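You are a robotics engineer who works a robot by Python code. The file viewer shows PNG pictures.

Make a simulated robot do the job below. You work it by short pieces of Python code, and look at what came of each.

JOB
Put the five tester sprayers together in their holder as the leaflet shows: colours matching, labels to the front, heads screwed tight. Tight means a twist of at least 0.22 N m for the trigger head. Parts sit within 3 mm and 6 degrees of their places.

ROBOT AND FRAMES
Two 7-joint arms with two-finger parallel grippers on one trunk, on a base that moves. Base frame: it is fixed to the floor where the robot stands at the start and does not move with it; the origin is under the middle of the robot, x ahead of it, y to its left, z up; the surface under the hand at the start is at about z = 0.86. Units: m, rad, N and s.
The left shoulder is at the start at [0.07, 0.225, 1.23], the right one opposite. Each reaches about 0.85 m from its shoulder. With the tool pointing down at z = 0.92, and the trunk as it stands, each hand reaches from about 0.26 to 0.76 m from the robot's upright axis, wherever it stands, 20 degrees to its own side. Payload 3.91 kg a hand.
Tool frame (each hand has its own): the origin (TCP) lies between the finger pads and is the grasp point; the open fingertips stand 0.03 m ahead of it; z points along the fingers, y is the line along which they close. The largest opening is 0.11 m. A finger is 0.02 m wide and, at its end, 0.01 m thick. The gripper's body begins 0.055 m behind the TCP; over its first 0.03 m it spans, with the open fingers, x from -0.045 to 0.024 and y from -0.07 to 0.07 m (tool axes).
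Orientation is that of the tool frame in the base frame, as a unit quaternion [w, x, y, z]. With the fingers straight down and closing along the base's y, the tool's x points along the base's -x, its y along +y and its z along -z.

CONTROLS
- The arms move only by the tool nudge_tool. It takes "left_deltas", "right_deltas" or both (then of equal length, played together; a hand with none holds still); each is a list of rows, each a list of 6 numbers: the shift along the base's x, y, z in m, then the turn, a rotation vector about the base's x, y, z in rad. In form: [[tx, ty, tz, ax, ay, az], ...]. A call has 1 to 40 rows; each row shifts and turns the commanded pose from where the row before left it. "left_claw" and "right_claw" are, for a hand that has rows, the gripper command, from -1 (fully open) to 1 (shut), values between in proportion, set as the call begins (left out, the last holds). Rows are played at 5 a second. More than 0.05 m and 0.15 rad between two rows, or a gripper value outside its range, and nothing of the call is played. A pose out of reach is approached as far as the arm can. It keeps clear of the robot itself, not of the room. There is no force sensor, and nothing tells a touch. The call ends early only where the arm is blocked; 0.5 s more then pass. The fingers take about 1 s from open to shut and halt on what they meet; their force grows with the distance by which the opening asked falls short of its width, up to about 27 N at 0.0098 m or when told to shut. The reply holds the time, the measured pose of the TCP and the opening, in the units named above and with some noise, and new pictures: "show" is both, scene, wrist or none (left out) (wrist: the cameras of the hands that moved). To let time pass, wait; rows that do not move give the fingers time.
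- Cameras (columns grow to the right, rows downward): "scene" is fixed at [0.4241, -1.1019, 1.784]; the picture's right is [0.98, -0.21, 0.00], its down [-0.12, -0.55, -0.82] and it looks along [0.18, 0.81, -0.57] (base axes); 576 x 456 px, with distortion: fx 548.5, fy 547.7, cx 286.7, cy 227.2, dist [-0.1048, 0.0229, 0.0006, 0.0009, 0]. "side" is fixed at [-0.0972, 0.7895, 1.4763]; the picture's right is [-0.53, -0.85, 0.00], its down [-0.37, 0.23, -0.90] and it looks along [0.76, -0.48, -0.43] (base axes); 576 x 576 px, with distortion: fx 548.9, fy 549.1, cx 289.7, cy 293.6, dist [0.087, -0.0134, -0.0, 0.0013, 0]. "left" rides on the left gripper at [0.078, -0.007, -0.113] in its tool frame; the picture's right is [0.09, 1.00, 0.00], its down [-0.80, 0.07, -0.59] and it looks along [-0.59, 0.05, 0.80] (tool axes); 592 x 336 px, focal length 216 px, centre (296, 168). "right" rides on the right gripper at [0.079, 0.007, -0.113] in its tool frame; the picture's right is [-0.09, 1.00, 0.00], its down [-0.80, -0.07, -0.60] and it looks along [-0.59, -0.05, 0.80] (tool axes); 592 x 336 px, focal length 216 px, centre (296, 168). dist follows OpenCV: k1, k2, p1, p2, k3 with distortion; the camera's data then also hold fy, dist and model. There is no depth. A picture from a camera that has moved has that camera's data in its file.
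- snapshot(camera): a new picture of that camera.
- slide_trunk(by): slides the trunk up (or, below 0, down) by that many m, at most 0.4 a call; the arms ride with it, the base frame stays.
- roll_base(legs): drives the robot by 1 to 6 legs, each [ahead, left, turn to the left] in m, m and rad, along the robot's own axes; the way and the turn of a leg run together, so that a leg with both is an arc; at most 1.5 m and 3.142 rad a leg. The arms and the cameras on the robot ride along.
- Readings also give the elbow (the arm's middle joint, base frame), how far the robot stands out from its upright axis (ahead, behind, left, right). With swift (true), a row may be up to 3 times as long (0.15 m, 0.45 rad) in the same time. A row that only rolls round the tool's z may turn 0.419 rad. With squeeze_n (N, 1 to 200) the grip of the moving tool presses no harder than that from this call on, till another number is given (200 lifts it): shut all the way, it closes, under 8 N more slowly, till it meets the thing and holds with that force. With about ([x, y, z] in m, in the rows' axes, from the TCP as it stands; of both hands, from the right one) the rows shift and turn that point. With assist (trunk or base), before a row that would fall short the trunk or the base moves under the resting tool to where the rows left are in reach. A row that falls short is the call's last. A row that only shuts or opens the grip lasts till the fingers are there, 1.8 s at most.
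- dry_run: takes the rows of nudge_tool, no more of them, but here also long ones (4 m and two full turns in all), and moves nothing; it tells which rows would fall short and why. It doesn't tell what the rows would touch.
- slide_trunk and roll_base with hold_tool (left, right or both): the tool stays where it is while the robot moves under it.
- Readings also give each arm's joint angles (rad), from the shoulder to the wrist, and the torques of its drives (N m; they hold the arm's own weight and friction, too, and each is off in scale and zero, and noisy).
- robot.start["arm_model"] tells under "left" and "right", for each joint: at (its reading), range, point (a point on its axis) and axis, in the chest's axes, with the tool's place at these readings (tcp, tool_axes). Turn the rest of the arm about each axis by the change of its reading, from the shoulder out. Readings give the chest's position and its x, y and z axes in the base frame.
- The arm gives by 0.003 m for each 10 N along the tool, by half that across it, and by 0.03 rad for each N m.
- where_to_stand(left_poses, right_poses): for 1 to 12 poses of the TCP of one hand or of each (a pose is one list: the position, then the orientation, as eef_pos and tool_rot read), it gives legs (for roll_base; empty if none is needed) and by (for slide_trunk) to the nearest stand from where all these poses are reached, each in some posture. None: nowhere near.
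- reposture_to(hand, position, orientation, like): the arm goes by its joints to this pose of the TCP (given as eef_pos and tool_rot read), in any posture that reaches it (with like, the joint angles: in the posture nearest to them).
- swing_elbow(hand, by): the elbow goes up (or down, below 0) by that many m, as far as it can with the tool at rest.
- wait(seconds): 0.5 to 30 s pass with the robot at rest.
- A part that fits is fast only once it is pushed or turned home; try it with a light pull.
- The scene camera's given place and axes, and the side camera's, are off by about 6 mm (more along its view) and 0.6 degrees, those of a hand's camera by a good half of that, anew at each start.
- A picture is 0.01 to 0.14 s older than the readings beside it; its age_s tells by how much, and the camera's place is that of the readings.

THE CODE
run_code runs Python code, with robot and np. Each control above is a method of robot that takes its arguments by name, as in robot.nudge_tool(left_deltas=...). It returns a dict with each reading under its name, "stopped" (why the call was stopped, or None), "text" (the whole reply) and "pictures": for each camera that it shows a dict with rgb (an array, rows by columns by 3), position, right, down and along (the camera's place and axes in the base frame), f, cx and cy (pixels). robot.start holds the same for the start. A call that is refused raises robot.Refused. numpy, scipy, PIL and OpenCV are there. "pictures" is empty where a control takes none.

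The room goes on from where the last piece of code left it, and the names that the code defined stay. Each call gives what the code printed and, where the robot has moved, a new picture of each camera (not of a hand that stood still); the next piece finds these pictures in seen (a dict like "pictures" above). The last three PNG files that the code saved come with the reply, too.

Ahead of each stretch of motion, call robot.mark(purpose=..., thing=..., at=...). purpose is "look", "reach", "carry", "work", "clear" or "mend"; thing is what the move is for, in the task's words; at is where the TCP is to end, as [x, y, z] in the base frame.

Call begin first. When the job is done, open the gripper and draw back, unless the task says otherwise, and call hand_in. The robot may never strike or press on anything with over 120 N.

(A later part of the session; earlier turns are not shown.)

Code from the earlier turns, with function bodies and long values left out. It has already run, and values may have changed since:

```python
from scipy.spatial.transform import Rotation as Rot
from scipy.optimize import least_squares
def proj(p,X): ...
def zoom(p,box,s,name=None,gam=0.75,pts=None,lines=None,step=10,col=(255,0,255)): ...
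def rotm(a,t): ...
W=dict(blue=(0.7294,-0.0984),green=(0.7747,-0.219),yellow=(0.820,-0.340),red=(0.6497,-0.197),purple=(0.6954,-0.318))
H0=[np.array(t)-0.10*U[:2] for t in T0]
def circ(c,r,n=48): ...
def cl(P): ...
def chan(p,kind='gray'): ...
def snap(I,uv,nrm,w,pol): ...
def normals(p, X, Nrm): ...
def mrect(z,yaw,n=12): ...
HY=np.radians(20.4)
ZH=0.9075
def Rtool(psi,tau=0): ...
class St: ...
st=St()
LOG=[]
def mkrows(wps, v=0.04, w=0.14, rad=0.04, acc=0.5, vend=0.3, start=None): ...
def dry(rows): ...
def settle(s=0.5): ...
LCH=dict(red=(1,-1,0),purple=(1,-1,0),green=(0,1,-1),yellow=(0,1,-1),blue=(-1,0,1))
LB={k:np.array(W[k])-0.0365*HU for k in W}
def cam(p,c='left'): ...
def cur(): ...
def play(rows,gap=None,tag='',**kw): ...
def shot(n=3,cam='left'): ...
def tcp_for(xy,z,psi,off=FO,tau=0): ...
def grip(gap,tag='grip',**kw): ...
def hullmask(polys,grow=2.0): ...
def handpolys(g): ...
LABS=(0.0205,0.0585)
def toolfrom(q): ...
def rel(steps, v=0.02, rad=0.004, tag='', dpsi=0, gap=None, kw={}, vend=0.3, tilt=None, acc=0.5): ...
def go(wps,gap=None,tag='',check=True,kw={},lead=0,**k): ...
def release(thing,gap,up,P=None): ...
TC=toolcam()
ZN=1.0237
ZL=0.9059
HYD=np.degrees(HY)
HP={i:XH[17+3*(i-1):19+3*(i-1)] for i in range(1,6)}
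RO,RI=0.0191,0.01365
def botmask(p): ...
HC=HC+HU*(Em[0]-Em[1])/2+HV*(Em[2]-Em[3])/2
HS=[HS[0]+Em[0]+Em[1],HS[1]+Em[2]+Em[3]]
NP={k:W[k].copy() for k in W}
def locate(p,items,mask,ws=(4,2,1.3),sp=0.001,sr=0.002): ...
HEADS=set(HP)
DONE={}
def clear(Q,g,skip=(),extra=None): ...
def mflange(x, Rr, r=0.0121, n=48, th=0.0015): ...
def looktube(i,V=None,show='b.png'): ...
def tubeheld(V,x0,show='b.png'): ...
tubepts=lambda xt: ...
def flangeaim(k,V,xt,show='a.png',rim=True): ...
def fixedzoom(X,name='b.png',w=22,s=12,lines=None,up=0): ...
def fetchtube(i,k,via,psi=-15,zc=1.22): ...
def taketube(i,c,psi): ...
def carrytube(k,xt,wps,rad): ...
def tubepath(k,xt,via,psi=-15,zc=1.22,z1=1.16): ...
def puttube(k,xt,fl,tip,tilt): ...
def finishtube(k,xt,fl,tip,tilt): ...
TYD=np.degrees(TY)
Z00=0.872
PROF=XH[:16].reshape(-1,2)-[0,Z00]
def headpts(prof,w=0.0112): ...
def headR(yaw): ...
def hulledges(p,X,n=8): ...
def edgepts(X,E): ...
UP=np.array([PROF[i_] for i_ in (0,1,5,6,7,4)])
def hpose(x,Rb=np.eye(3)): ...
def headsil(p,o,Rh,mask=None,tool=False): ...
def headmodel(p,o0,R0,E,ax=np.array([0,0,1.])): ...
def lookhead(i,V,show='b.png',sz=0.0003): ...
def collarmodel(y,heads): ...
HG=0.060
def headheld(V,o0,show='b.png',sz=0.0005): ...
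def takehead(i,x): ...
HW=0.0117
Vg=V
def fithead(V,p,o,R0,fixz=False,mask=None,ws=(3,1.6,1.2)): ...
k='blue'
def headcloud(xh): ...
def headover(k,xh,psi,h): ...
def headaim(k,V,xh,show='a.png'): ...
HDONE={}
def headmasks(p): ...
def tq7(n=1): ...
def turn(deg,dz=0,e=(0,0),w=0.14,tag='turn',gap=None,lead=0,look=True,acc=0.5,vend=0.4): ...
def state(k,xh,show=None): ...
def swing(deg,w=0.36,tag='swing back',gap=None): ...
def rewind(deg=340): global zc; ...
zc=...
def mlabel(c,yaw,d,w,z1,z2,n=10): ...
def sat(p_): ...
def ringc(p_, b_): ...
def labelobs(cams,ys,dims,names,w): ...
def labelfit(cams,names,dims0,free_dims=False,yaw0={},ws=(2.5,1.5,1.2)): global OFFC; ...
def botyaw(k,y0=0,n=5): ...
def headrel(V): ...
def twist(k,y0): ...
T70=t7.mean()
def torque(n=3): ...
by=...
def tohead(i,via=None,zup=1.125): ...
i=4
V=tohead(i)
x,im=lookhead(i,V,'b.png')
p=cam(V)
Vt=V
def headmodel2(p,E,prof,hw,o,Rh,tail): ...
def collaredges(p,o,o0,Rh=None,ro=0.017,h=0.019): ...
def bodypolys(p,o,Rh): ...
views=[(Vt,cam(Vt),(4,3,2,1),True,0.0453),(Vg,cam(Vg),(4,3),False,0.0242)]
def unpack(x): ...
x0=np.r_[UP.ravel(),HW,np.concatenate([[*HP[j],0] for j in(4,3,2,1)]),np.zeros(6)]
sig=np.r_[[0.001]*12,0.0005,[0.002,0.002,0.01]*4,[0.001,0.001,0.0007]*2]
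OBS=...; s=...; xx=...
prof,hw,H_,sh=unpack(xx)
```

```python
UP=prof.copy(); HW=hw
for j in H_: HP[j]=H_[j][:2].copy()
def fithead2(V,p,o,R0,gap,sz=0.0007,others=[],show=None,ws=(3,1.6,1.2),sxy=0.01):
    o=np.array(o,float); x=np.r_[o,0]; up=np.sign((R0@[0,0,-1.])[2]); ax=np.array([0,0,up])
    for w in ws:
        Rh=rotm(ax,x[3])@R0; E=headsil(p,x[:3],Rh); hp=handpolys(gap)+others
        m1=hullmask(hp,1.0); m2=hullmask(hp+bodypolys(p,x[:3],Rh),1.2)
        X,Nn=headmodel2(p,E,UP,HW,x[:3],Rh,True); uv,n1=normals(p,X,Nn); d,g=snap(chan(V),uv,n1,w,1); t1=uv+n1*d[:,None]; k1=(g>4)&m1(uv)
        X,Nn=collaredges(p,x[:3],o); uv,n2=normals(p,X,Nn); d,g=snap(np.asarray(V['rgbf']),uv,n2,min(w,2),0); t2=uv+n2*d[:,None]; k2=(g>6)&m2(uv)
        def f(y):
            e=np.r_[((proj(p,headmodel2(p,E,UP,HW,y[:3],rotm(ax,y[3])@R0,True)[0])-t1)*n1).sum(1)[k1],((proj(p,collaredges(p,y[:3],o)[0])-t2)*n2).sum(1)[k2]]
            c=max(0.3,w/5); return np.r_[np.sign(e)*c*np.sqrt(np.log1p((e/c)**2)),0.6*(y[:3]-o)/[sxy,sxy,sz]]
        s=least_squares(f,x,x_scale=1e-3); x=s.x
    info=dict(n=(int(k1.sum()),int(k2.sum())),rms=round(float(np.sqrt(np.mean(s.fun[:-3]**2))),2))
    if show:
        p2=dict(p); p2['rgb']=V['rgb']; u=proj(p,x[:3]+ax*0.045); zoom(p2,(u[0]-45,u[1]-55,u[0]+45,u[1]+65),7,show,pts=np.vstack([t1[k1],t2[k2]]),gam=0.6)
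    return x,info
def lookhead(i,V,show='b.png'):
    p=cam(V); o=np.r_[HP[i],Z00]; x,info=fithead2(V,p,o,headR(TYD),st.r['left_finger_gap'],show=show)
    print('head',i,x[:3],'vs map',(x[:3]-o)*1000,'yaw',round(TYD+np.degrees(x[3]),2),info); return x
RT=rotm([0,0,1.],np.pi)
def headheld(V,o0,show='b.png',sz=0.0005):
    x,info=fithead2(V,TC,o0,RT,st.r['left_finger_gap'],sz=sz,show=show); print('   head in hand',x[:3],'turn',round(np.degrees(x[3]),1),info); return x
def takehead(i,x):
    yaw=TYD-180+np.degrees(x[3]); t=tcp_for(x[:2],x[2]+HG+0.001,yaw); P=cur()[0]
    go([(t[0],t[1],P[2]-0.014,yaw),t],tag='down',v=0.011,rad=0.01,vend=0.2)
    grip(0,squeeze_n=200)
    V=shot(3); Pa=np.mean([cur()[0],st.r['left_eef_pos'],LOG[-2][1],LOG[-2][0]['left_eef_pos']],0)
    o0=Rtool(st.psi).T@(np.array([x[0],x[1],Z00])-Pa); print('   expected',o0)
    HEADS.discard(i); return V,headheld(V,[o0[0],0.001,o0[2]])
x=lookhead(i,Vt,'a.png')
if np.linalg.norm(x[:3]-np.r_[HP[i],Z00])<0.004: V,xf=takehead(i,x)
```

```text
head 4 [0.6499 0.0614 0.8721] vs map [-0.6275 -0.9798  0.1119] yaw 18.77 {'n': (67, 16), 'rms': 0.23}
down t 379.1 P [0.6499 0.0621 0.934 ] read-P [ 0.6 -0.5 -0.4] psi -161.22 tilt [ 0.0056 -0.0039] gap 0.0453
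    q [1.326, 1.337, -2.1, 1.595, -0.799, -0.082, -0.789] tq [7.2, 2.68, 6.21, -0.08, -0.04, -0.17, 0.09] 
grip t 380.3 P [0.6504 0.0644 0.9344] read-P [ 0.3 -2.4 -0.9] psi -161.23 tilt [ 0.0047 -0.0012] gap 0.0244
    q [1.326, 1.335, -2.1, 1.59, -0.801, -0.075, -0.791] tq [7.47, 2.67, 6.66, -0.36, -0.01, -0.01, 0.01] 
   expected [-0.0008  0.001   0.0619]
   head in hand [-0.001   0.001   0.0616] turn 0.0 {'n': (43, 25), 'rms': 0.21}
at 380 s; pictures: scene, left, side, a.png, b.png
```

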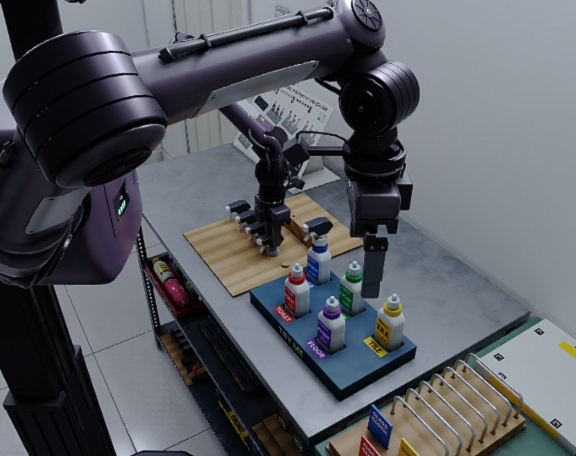

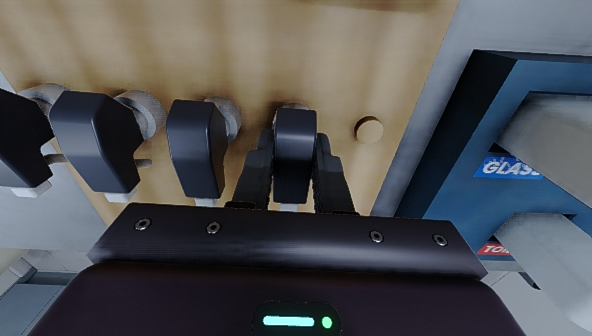

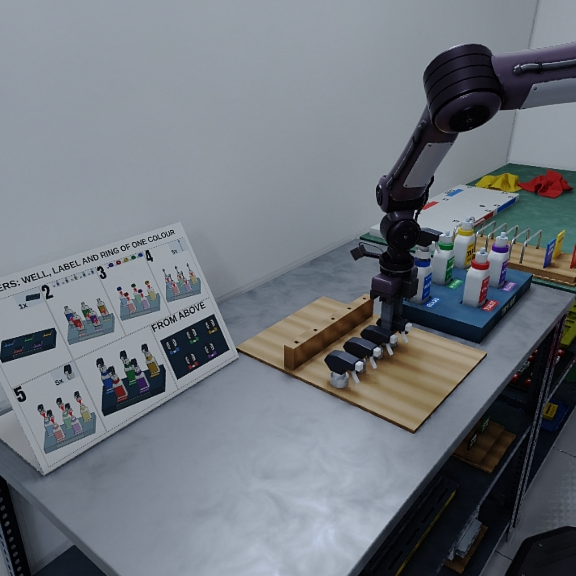

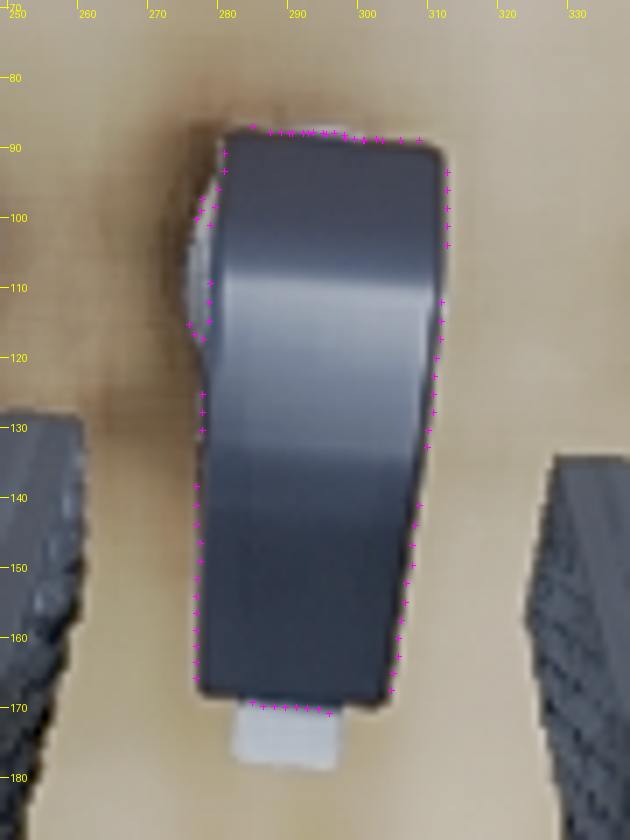

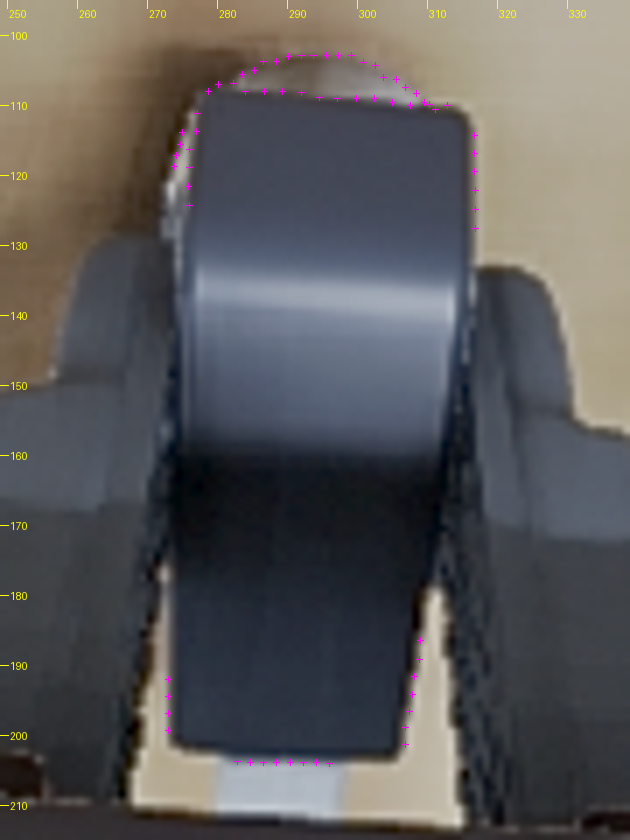

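```python
print(HC,HS,ZH,ZL)
xh=xf[:3].copy(); k='yellow'
def headcloudT(xh): return (headcloud(np.zeros(3)))@RT.T+xh
def headpath(k,xh,pw,via,z1,zc):
    P=cur()[0]; t=headover(k,xh,pw,0.020)
    wps=[(P[0],P[1],z1,st.psi)]+[(*v_,pw) for v_ in via]+[(t[0],t[1],zc,pw),t]; rad=[0.06]+[0.05]*len(via)+[min(0.03,zc-t[2]-0.004)]
    rows,Q=mkrows(wps,rad=rad,acc=0.25,v=0.038); d=dry(rows); cc=clear(Q,0.0242,extra=headcloudT(xh)); print(len(rows),d,cc)
    cc.pop(k,None); return wps,rad,(d is None and min(list(cc.values())+[99])>12)
pw=HYD-180+4.5
for via,z1,zc_ in (([(0.70,-0.04,1.168),(0.76,-0.19,1.168)],1.12,1.135),([(0.69,-0.03,1.165),(0.76,-0.19,1.165)],1.10,1.135)):
    wps,rad,ok=headpath(k,xh,pw,via,z1,zc_); print(ok)
```

```text
[ 0.7174 -0.2404] [np.float64(0.20986403021122438), np.float64(0.3592796775838689)] 0.9050639705816893 0.9059
20 None {'yellow': np.float64(6.9), 'H3': np.float64(21.7), 'blue': np.float64(21.7)}
True
20 None {'yellow': np.float64(6.9), 'blue': np.float64(19.6), 'H3': np.float64(21.7)}
True
at 380 s; pictures: scene, side
```

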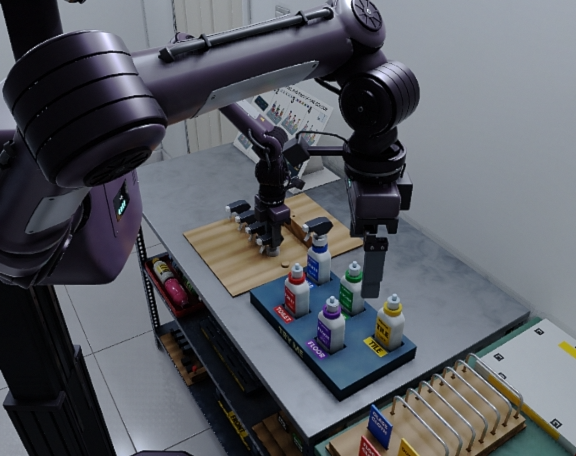

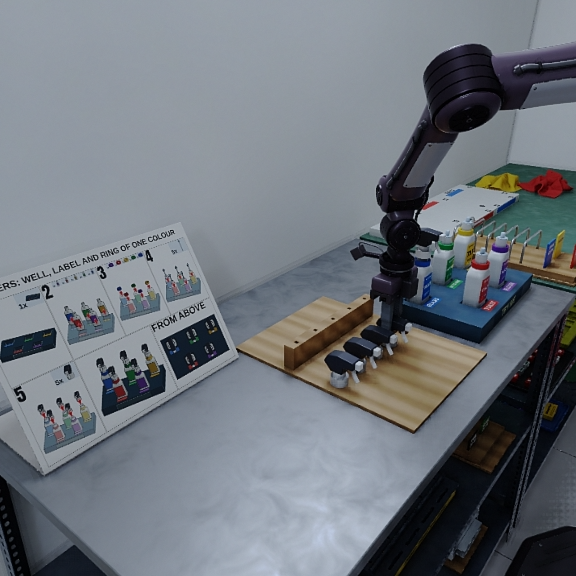

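```python
def holderitems2(V,p):
    it=[(*mrect(ZL,HY,16)([*LB[k_],*LABS]),chan(V,LCH[k_]),-1,3,1.0) for k_ in W]
    X,(T,O)=mrect(ZH,HY,50)([*HC,*HS]); vis=((p['position']-X)*O).sum(1)>0.004
    it.append((X[~vis],(T[~vis],O[~vis]),np.asarray(V['rgbf']),0,8,0.7))
    if vis.any(): it.append((X[vis],(T[vis],O[vis]),chan(V,'b'),-1,4,0.7))
    return it
def headaim(k,V,xh,show='a.png',neck=False):
    p=cam(V); hp=handpolys(st.r['left_finger_gap']); hc=headcloudT(xh)
    q,info,pts=locate(p,holderitems2(V,p),hullmask(hp+[proj(TC,hc)]+botmask(p)+headmasks(p)),ws=(3,2,1.3)); Pt,Rt=toolfrom(q)
    tilt=Rot.from_matrix(Rt@Rtool(st.psi,st.tau).T).as_rotvec(); low=Pt+Rt@xh
    print('   located',Pt,np.round(tilt,4),info,'\n   collar',low,'to neck mm',(NP[k]-low[:2])*1000,'height',round((low[2]-ZN)*1000,1))
    if show: zoom(q,(255,60,335,140),11,show,pts=pts,lines=[proj(q,cl(circ([*NP[k],ZN],0.0125))),proj(q,cl(circ([*NP[k],ZN-0.019],0.0125))),proj(q,cl(circ([*NP[k],ZN-0.031],RO)))],gam=0.9)
    return low,tilt
def carryhead(k,xh,wps,rad):
    robot.mark(purpose='carry',thing='trigger head',at=[float(v) for v in headover(k,xh,wps[-1][3],-0.0045)[:3]])
    go(wps,rad=rad,acc=0.25,v=0.038,tag='carry'); settle(0.5)
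    V=shot(3); x2=headheld(V,xh,None,sz=0.0003); low,tilt=headaim(k,V,xh)
    fixedzoom([*NP[k],ZN+0.01],'b.png',w=24,s=12,up=12,lines=[cl(circ([*NP[k],ZN],0.0125)),cl(circ(low,0.017))])
    return low
wps,rad,ok=headpath(k,xh,pw,[(0.70,-0.04,1.168),(0.76,-0.19,1.168)],1.12,1.135)
low=carryhead(k,xh,wps,rad); BY0=botyaw(k,-1)[0]
```

```text
20 None {'yellow': np.float64(6.9), 'H3': np.float64(21.7), 'blue': np.float64(21.7)}
carry t 385.4 P [ 0.8239 -0.3384  1.1055] read-P [-1.4  0.2 -1.8] psi -154.84 tilt [-0.0041 -0.0027] gap 0.0244
    q [1.681, 0.18, -2.065, 0.997, -1.211, 0.339, -0.066] tq [16.86, 0.75, 6.58, -2.27, -0.06, 0.0, 0.0] 
wait t 385.9 P [ 0.824  -0.3384  1.1055] read-P [-1.4  0.2 -1.8] psi -154.83 tilt [-0.0039 -0.0028] gap 0.0244
    q [1.681, 0.18, -2.065, 0.997, -1.211, 0.339, -0.066] tq [16.23, 0.07, 6.67, -2.47, -0.1, -0.07, 0.0] 
   head in hand [-0.0011  0.0007  0.0616] turn 0.5 {'n': (43, 22), 'rms': 0.24}
   located [ 0.8231 -0.3365  1.1043] [-0.0033 -0.0029 -0.0005] {'n': 205, 'of': 207, 'rms': 0.21, 'd': array([-2. , -0.7,  0.8,  0.5, -0.7,  0.1])} 
   collar [ 0.8227 -0.3381  1.0427] to neck mm [ 0.5481 -0.6186] height 19.0
yellow shift mm [0.1 0.6] turn deg -2.1 n [40, 40]
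at 386 s; pictures: scene, left, side, a.png, b.png
```

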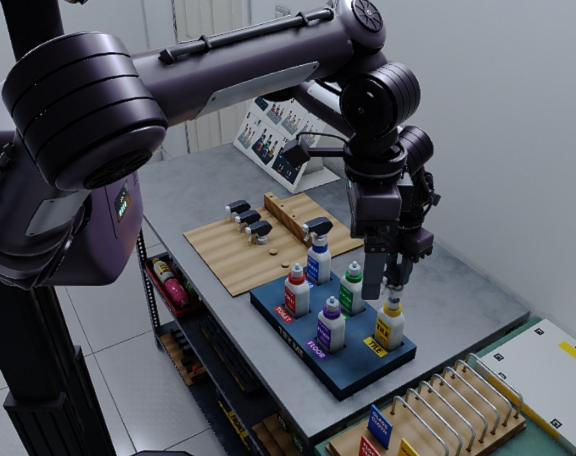

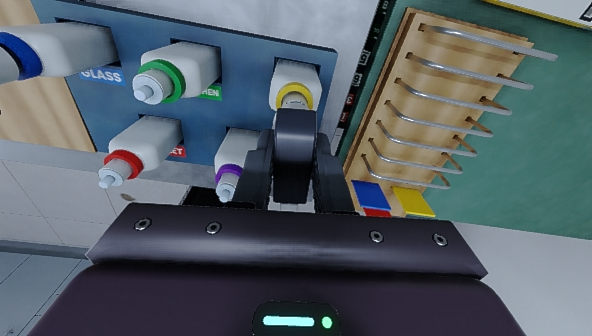

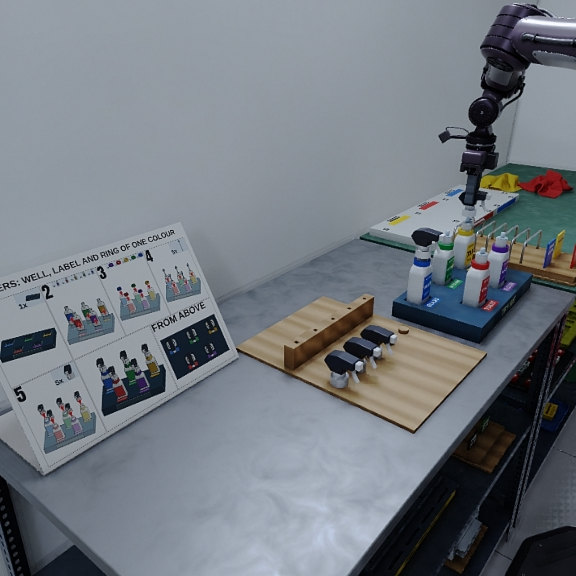

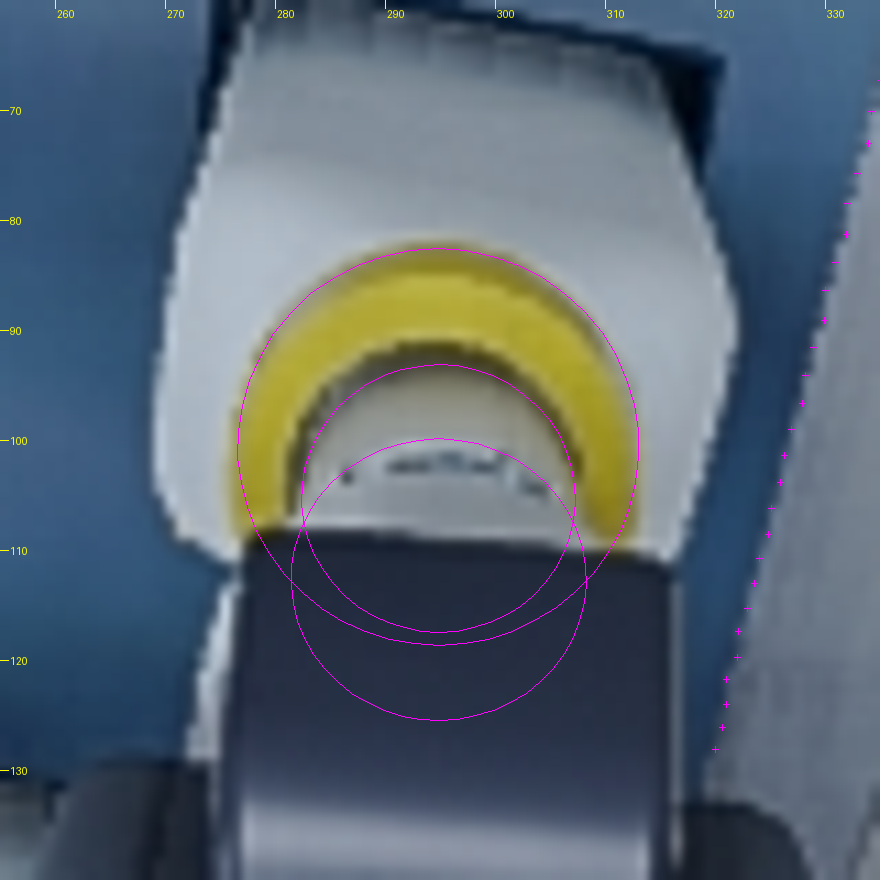

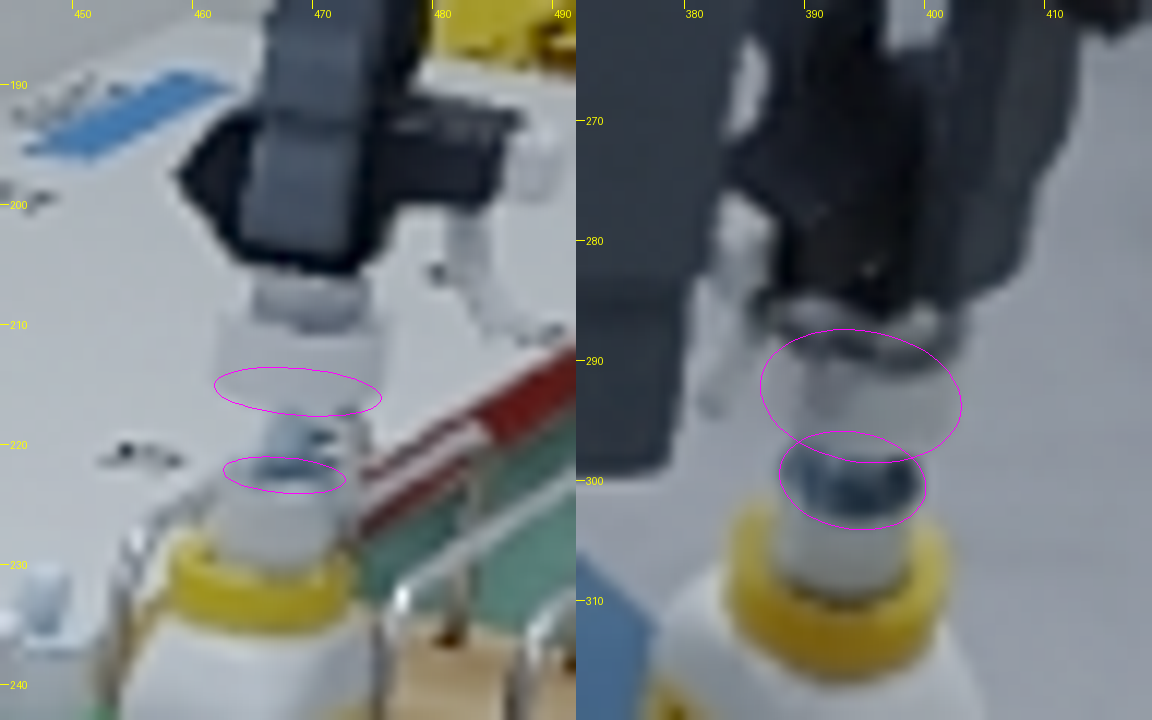

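```python
def sethead(k,xh,low):
    global zc
    e=(NP[k]-low[:2])*0.7; h=low[2]-ZN-0.004
    rel([(e[0],e[1],-h*0.4),(e[0],e[1],-h)],v=0.006,tag='close',vend=0.25)
    V=shot(3); low,tilt=headaim(k,V,xh,None); tq0=np.array(st.r['left_joint torques'])
    if np.linalg.norm(NP[k]-low[:2])>0.0025: raise RuntimeError('off')
    robot.mark(purpose='work',thing='trigger head',at=[float(v) for v in headover(k,xh,st.psi,-0.012)[:3]])
    e=(NP[k]-low[:2])*0.7; h=low[2]-ZN+0.0068; zc=-0.0068
    rel([(e[0],e[1],-0.0015),(e[0],e[1],-h)],v=0.003,rad=0.001,tag='enter')
    V=shot(3); low,tilt=headaim(k,V,xh,'a.png'); print('   torque change',np.round(np.array(st.r['left_joint torques'])-tq0,1))
    return low
low=sethead(k,xh,low); OFFS=-180
by=twist(k,-2)
fixedzoom([*NP[k],ZN+0.0],'b.png',w=24,s=12,up=12,lines=[cl(circ([*NP[k],ZN-0.019],RO)),cl(circ(low,0.017))])
print(st.r["left joints allow a turn about the tool's z of"])
```

```text
close t 387.3 P [ 0.8241 -0.3387  1.0901] read-P [ 0.  -2.3 -0.6] psi -154.81 tilt [-0.0023 -0.0038] gap 0.0244
    q [1.651, 0.168, -2.073, 0.97, -1.192, 0.332, -0.072] tq [16.72, 0.71, 6.98, -2.31, -0.12, -0.13, 0.07] 
   located [ 0.8233 -0.3375  1.0895] [-0.003  -0.0037 -0.0006] {'n': 184, 'of': 199, 'rms': 0.22, 'd': array([-1.4, -0.3,  0.5, -0.5,  0.1,  0.8])} 
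   collar [ 0.823  -0.339   1.0279] to neck mm [0.2758 0.371 ] height 4.2
enter t 388.8 P [ 0.8247 -0.3393  1.082 ] read-P [-0.4  0.   0.7] psi -154.81 tilt [-0.0019 -0.0008] gap 0.0244
    q [1.634, 0.155, -2.08, 0.942, -1.183, 0.333, -0.079] tq [12.8, 0.27, 4.06, -1.81, -0.05, -0.09, -0.04] 
   located [ 0.8241 -0.3373  1.0819] [-0.0012 -0.0008  0.0003] {'n': 184, 'of': 193, 'rms': 0.2, 'd': array([-2.1, -0.4, -0.2,  0.3, -0.2, -0.5])} 
   collar [ 0.8237 -0.3386  1.0203] to neck mm [-0.4072 -0.0274] height -3.4
   torque change [-3.9 -0.4 -2.9  0.5  0.1  0.  -0.1]
yellow shift mm [0.5 0.2] turn deg -1.8 n [40, 40]
   hand 4.6 head in fingers -0.6 bottle -1.8 head on bottle 5.8 (hand-bottle 6.4) torque -0.04 gap 0.0244 [0.0003 0.0005 0.0582] {'n': 37, 'of': 81, 'rms': 0.26}
[3.142, -3.316]
at 389 s; pictures: scene, left, side, a.png, b.png
```

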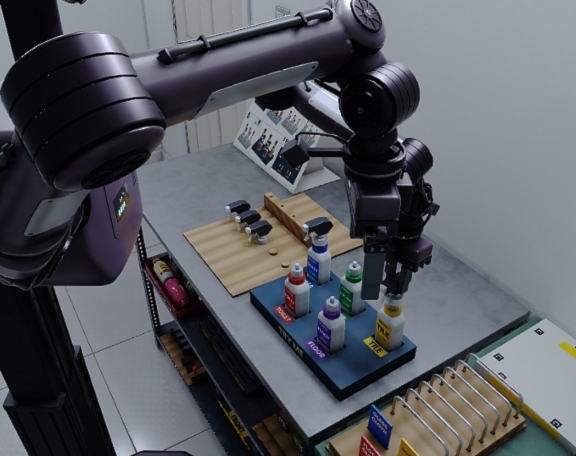

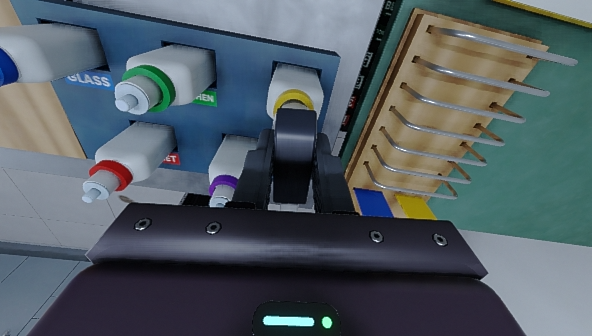

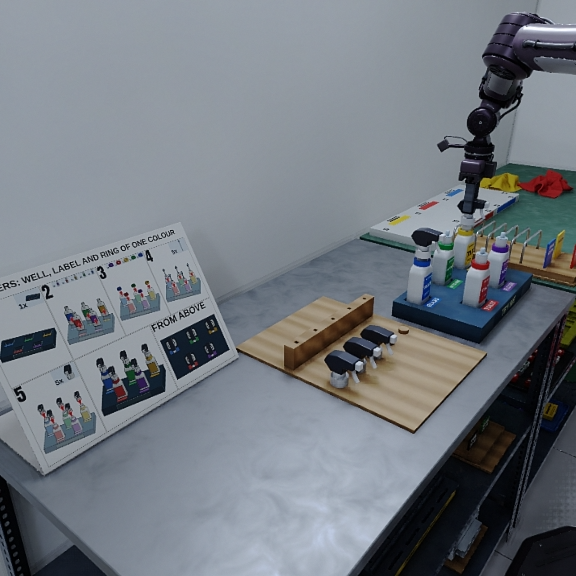

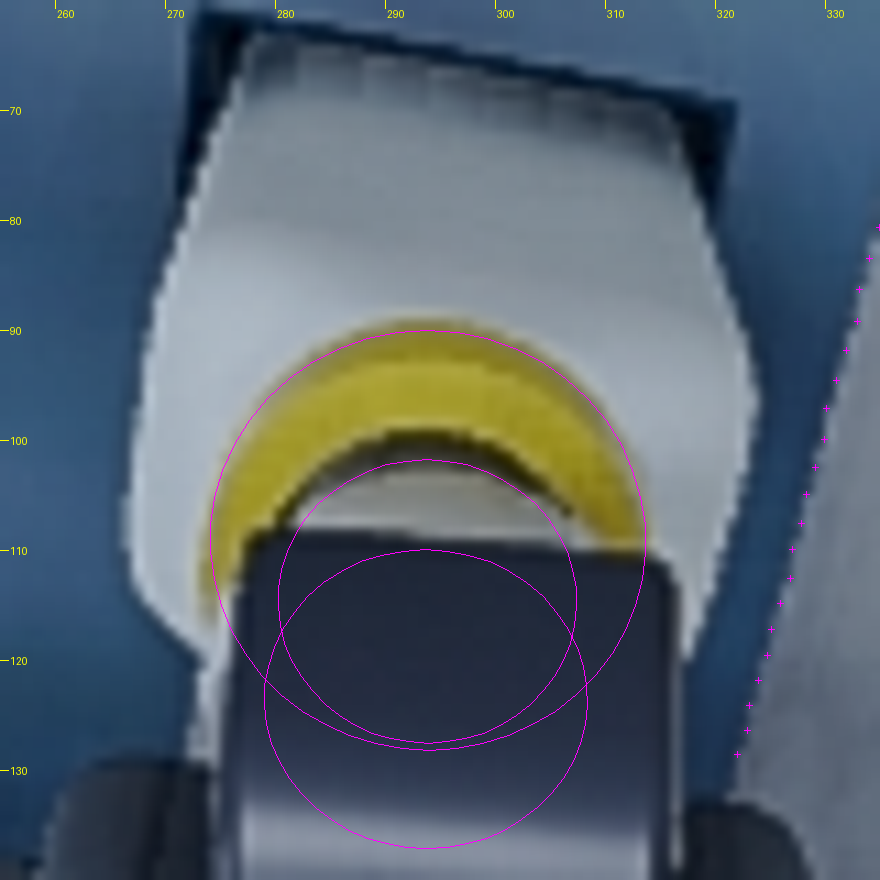

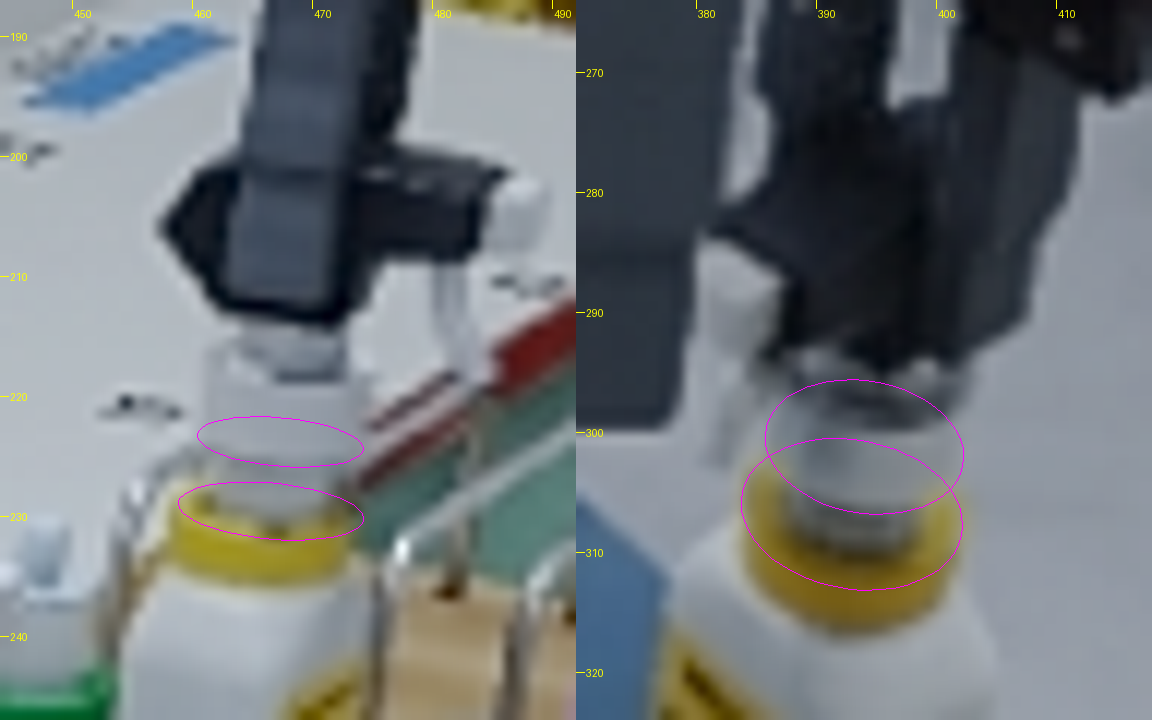

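```python
def stroke(deg,dz=0,w=0.3,tag='stroke',e=(0,0)):
    a=abs(np.radians(deg)); ramp=[0.06,0.135]; tail=[0.135,0.05]; mid=a-sum(ramp)-sum(tail); n=int(np.ceil(mid/w)); sg=np.sign(deg)
    if n>=4: m=np.array([0.75]+[1.]*(n-2)+[0.75]); m=m*mid/m.sum()
    else: m=np.full(n,mid/n)
    ang=ramp+list(m)+tail; fz=[0.3,0.3]+[0]*n+[0.25,0.15]; fe=[0.5,0.5]+[0]*(n+2)
    rows=[[float(e[0]*g_),float(e[1]*g_),float(dz*f_),0.,0.,float(sg*a_)] for a_,f_,g_ in zip(ang,fz,fe)]
    t=dry(rows)
    if t: raise RuntimeError(t)
    st.psi+=deg; r=play(rows,None,tag)
    if r['stopped']: raise RuntimeError('stopped')
    return r
PITCH=0.0026
def ang(): return st.psi-OFFS-HYD
def hz(): return H0+(ang()-A0_)/360*PITCH
def check():
    V=shot(2); low,tilt=headaim(k,V,xh,None); print(f'   angle {ang():.1f} expected height {hz()*1000:.1f} cmd {zc*1000:.1f} twist {-(tq7()-T70):.2f} allow',st.r["left joints allow a turn about the tool's z of"])
    if abs(tq7()-T70)>0.17 or st.r['left_finger_gap']>0.0252: raise RuntimeError('torque')
    return low
def screw(psi_end,press=0.0015,**kw):
    global zc
    d=psi_end-st.psi; dz=min(0.001,hz()+d/360*PITCH-press-zc); zc+=dz; stroke(d,dz,**kw); return check()
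def regrip(deg):
    global zc,OFFS
    up=hz()-zc; zc+=up
    play([[0,0,float(up),0,0,0]],0.11,'open')
    if st.r['left_finger_gap']<0.105: grip(0.11,'open')
    if st.r['left_finger_gap']<0.105: raise RuntimeError('not open')
    swing(deg); grip(0,squeeze_n=200); OFFS+=360
    if st.r['left_finger_gap']>0.0252: raise RuntimeError('not square')
H0=low[2]-ZN; A0_=ang()
low=screw(-320,press=0.002)
regrip(345); low=screw(-320)
fixedzoom([*NP[k],ZN+0.0],'b.png',w=24,s=12,up=12,lines=[cl(circ([*NP[k],ZN-0.019],RO)),cl(circ([*NP[k],ZN+hz()],0.017))])
```

```text
stroke t 391.7 P [ 0.8231 -0.3404  1.0806] read-P [0.8 0.5 0.9] psi -319.78 tilt [-0.007   0.0026] gap 0.0244
    q [1.778, 0.094, -2.391, 1.058, -0.916, 0.552, -2.73] tq [14.87, 0.68, 3.73, -2.98, -0.33, -0.16, -0.01] 
   located [ 0.8239 -0.3397  1.0806] [-0.0074  0.0004  0.0019] {'n': 294, 'of': 294, 'rms': 0.17, 'd': array([ 0. ,  0.7,  0.6, -1.3, -0.3, -2.6])} 
   collar [ 0.824  -0.3388  1.019 ] to neck mm [-0.7286  0.0814] height -4.7
   angle -160.4 expected height -4.6 cmd -6.6 twist 0.03 allow [0.349, -6.109]
open t 392.8 P [ 0.8236 -0.3393  1.0807] read-P [ 0.2  0.5 -0.8] psi -320.13 tilt [-0.003   0.0042] gap 0.11
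    q [1.782, 0.093, -2.395, 1.063, -0.918, 0.553, -2.733] tq [16.38, 0.14, 5.12, -3.42, -0.09, 0.13, 0.0] 
swing back t 397.0 P [ 0.8242 -0.339   1.0828] read-P [ 0.4 -0.4 -1.9] psi 25.46 tilt [-0.0042  0.0025] gap 0.11
    q [1.515, 0.185, -1.798, 0.859, -1.351, 0.113, 2.918] tq [15.97, -0.59, 5.99, -0.78, -0.16, 0.17, -0.02] 
grip t 399.0 P [ 0.8221 -0.3395  1.0815] read-P [ 1.7 -0.2 -0.2] psi 25.12 tilt [-0.0037  0.0061] gap 0.0247
    q [1.536, 0.182, -1.84, 0.869, -1.335, 0.154, 2.93] tq [15.81, 0.78, 5.52, -0.82, -0.38, -0.09, 0.07] 
stroke t 403.9 P [ 0.8236 -0.339   1.0786] read-P [ 0.7 -0.2 -0.8] psi -319.91 tilt [-0.0068  0.0016] gap 0.0247
    q [1.766, 0.098, -2.386, 1.056, -0.916, 0.539, -2.74] tq [15.65, 0.91, 3.6, -3.09, -0.5, -0.27, -0.03] 
   located [ 0.8233 -0.3387  1.0783] [-0.0071  0.0012  0.0003] {'n': 281, 'of': 281, 'rms': 0.15, 'd': array([ 0.4, -0.2,  0.3, -0.1, -0.2, -0.6])} 
   collar [ 0.8234 -0.3377  1.0167] to neck mm [-0.1309 -0.9221] height -7.0
   angle -520.5 expected height -7.2 cmd -8.7 twist 0.05 allow [0.349, -6.109]
at 404 s; pictures: scene, left, side, b.png
```

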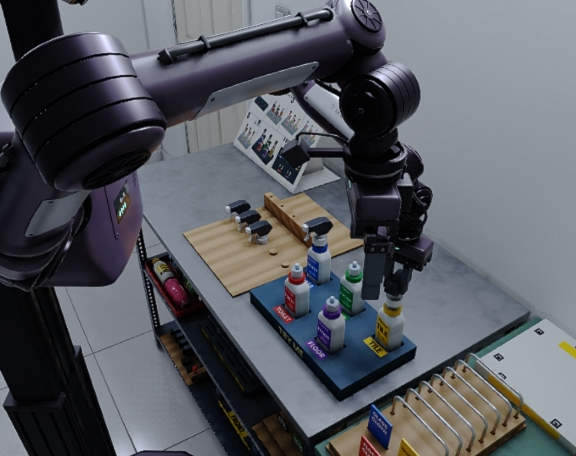

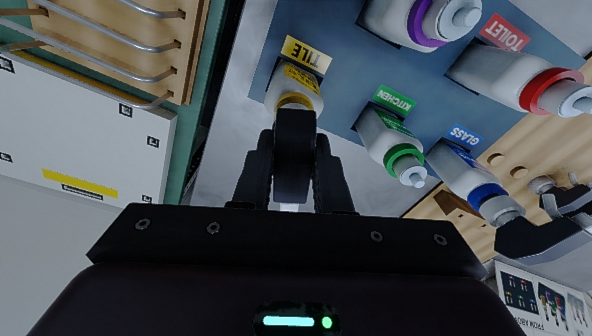

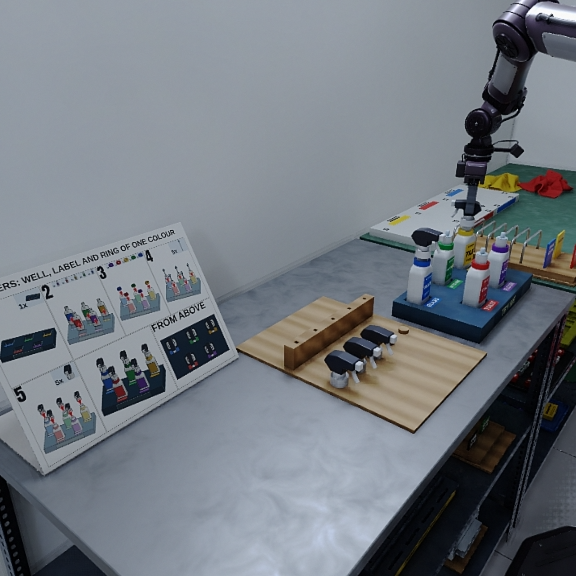

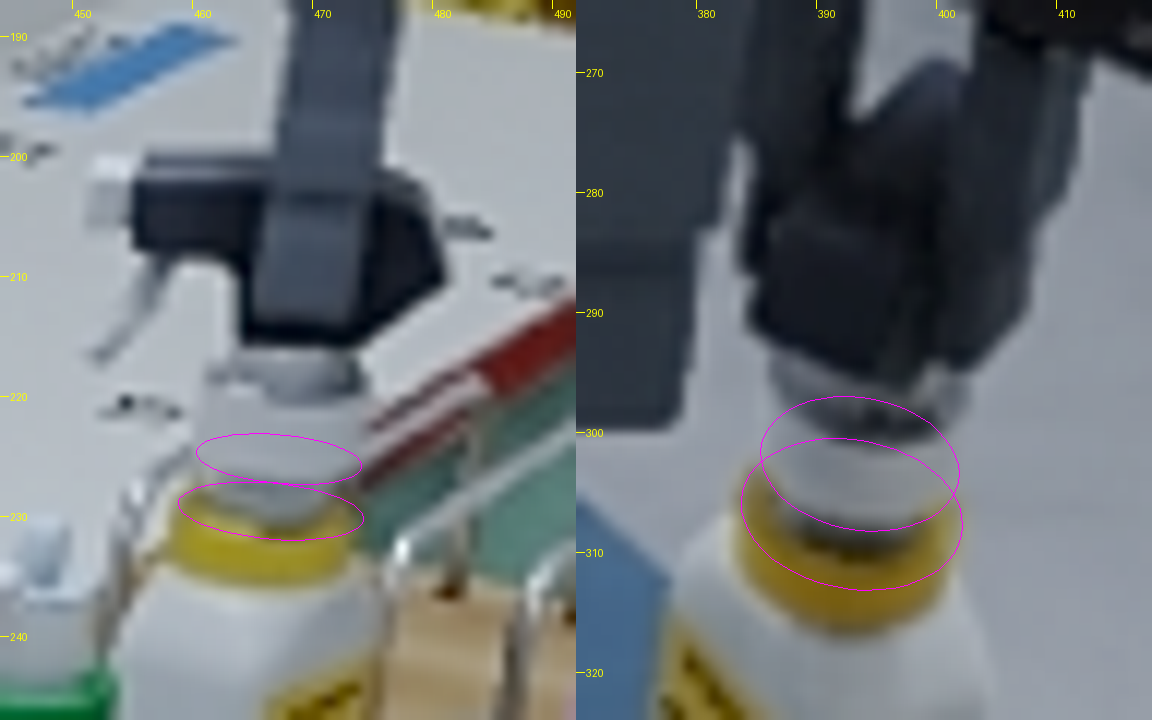

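```python
regrip(345); low=screw(-320)
regrip(345); low=screw(-1066+OFFS+HYD,press=0.0012)
by=twist(k,-4)
fixedzoom([*NP[k],ZN+0.0],'b.png',w=24,s=12,up=12,lines=[cl(circ([*NP[k],ZN-0.019],RO)),cl(circ([*NP[k],ZN+hz()],0.017))])
```

```text
open t 405.1 P [ 0.8234 -0.3395  1.0782] read-P [0.8 0.6 0.7] psi -320.17 tilt [-0.0026  0.004 ] gap 0.1098
    q [1.766, 0.093, -2.389, 1.054, -0.92, 0.543, -2.74] tq [16.65, 1.17, 5.38, -3.36, -0.13, -0.07, 0.09] 
swing back t 409.3 P [ 0.824  -0.339   1.0787] read-P [ 0.3  0.1 -0.3] psi 25.23 tilt [0.002  0.0073] gap 0.1098
    q [1.524, 0.175, -1.836, 0.857, -1.335, 0.143, 2.923] tq [16.72, 0.43, 6.77, -0.94, 0.02, -0.07, 0.05] 
grip t 410.6 P [ 0.8234 -0.3387  1.0775] read-P [ 1.5 -0.6  1.8] psi 25.12 tilt [-0.0021  0.0054] gap 0.0244
    q [1.524, 0.175, -1.834, 0.852, -1.333, 0.145, 2.92] tq [15.41, 0.55, 5.49, -1.38, -0.33, -0.15, 0.0] 
stroke t 415.5 P [ 0.8231 -0.3375  1.076 ] read-P [ 1.5 -1.5 -1. ] psi -320.15 tilt [-0.0064  0.0044] gap 0.0244
    q [1.742, 0.101, -2.354, 1.031, -0.949, 0.52, -2.773] tq [14.8, 0.13, 4.43, -2.26, -0.37, 0.35, 0.04] 
   located [ 0.8241 -0.3384  1.0755] [-0.007   0.002  -0.0003] {'n': 290, 'of': 290, 'rms': 0.15, 'd': array([-1.1, -0.4,  0.5, -1.3, -1.9, -1. ])} 
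   collar [ 0.8242 -0.3375  1.0139] to neck mm [-0.9297 -1.2148] height -9.8
   angle -880.8 expected height -9.8 cmd -11.3 twist -0.02 allow [0.349, -6.283]
open t 416.7 P [ 0.8232 -0.3377  1.0762] read-P [-0.3  0.  -0.4] psi -320.06 tilt [-0.0011  0.0033] gap 0.1098
    q [1.745, 0.101, -2.354, 1.04, -0.955, 0.518, -2.77] tq [15.94, 0.37, 5.22, -3.41, -0.1, 0.05, -0.04] 
swing back t 421.1 P [ 0.8247 -0.3383  1.0766] read-P [ 0.6 -0.1 -0.1] psi 25.08 tilt [0.0008 0.0067] gap 0.1098
    q [1.499, 0.178, -1.782, 0.833, -1.358, 0.099, 2.892] tq [17.12, -0.24, 6.11, -1.02, -0.17, 0.13, -0.02] 
grip t 423.0 P [ 0.824  -0.3382  1.0764] read-P [ 0.4 -0.3 -0.5] psi 25.09 tilt [-0.0033  0.004 ] gap 0.0247
    q [1.497, 0.183, -1.778, 0.843, -1.356, 0.094, 2.897] tq [16.5, 0.86, 6.24, -0.82, -0.3, -0.15, -0.03] 
stroke t 426.0 P [ 0.8236 -0.3381  1.0741] read-P [-0.  -2.  -0.4] psi -145.58 tilt [-0.0031 -0.0057] gap 0.0246
    q [1.66, 0.148, -2.168, 0.983, -1.103, 0.38, 0.143] tq [14.78, 1.38, 4.06, -2.44, -0.58, -0.21, 0.05] 
   located [ 0.8229 -0.3371  1.0739] [-0.0033 -0.0056 -0.0006] {'n': 162, 'of': 173, 'rms': 0.19, 'd': array([-1.2, -0.2,  0.2, -0.3, -0.3,  0.5])} 
   collar [ 0.8229 -0.3387  1.0123] to neck mm [0.3477 0.0369] height -11.4
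   angle -1066.2 expected height -11.1 cmd -12.3 twist -0.03 allow [3.316, -3.142]
yellow shift mm [0.4 0.6] turn deg -8.2 n [40, 40]
   hand 13.8 head in fingers 0.4 bottle -8.2 head on bottle 22.4 (hand-bottle 22.0) torque 0.05 gap 0.0246 [0.0009 0.0009 0.0591] {'n': 37, 'of': 81, 'rms': 0.26}
at 426 s; pictures: scene, left, side, b.png
```

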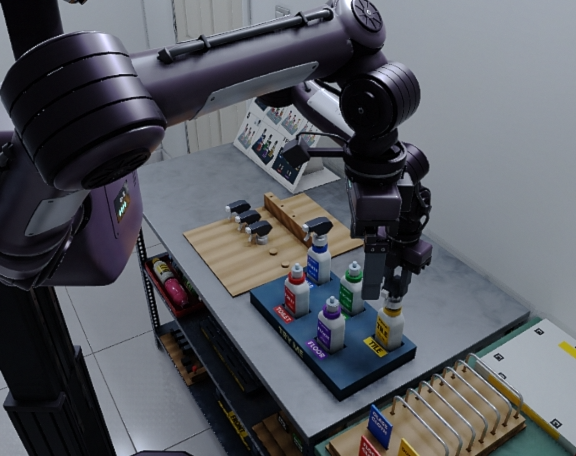

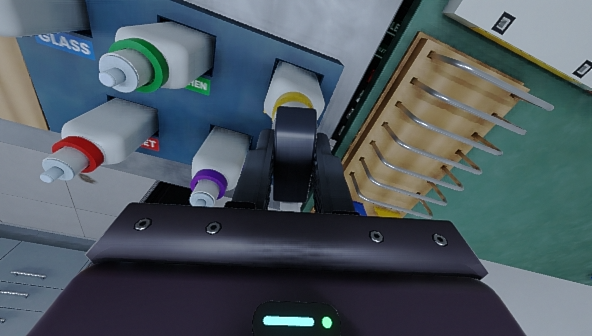

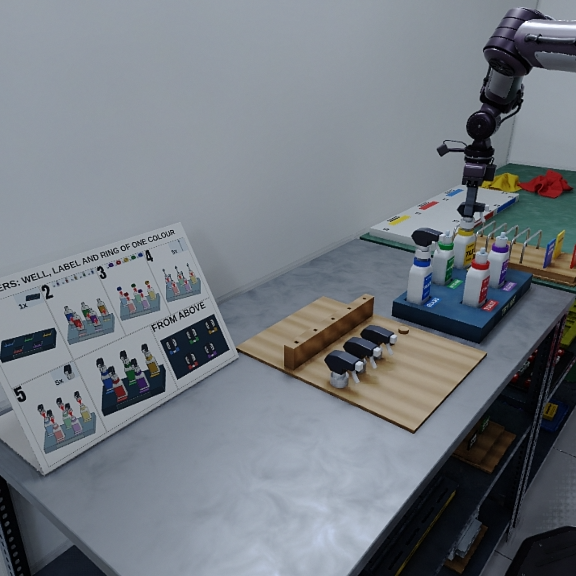

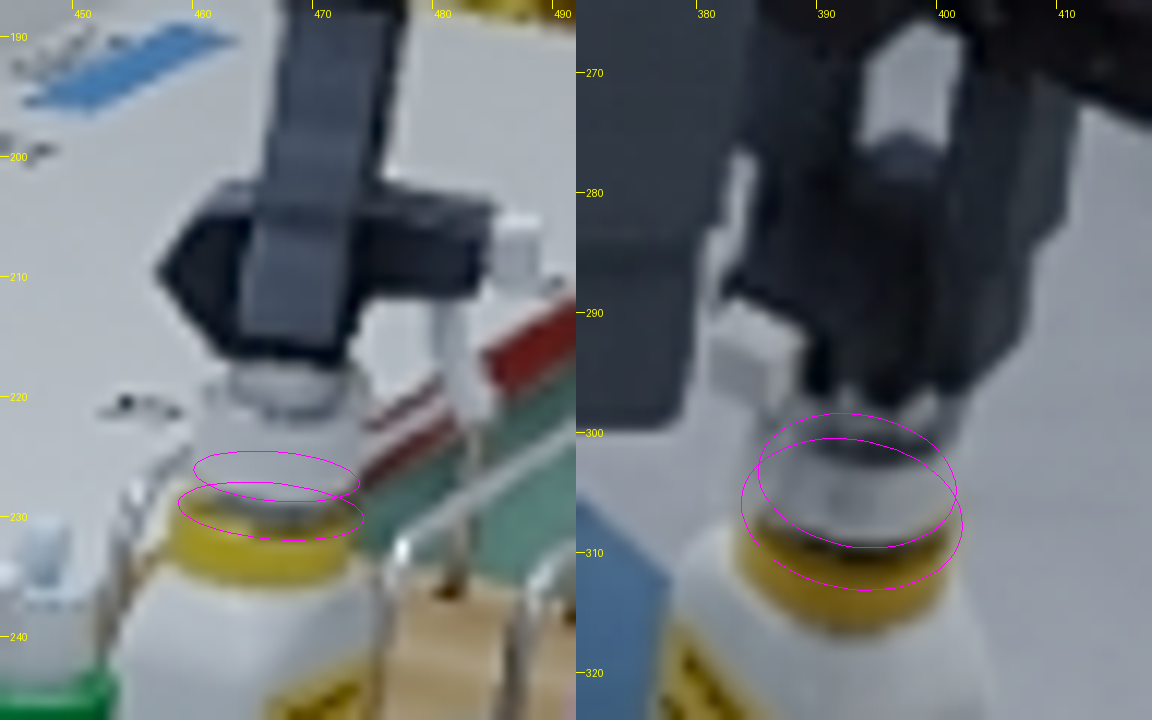

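```python
turn(-21.5,w=0.09); by=twist(k,-8.5)
```

```text
turn t 427.5 P [ 0.824  -0.3388  1.0745] read-P [-0.5 -1.3 -0.9] psi -166.72 tilt [-0.004  -0.0058] gap 0.0246
    q [1.67, 0.145, -2.185, 0.993, -1.089, 0.393, -0.209] tq [15.28, 0.54, 4.79, -2.36, -0.33, -0.14, -0.24] 
yellow shift mm [0.3 0.8] turn deg -8.7 n [39, 40]
   hand -7.3 head in fingers -0.5 bottle -8.7 head on bottle 0.9 (hand-bottle 1.4) torque -0.24 gap 0.0246 [0.001  0.0006 0.0591] {'n': 40, 'of': 81, 'rms': 0.27}
at 427 s; pictures: scene, left, side
```

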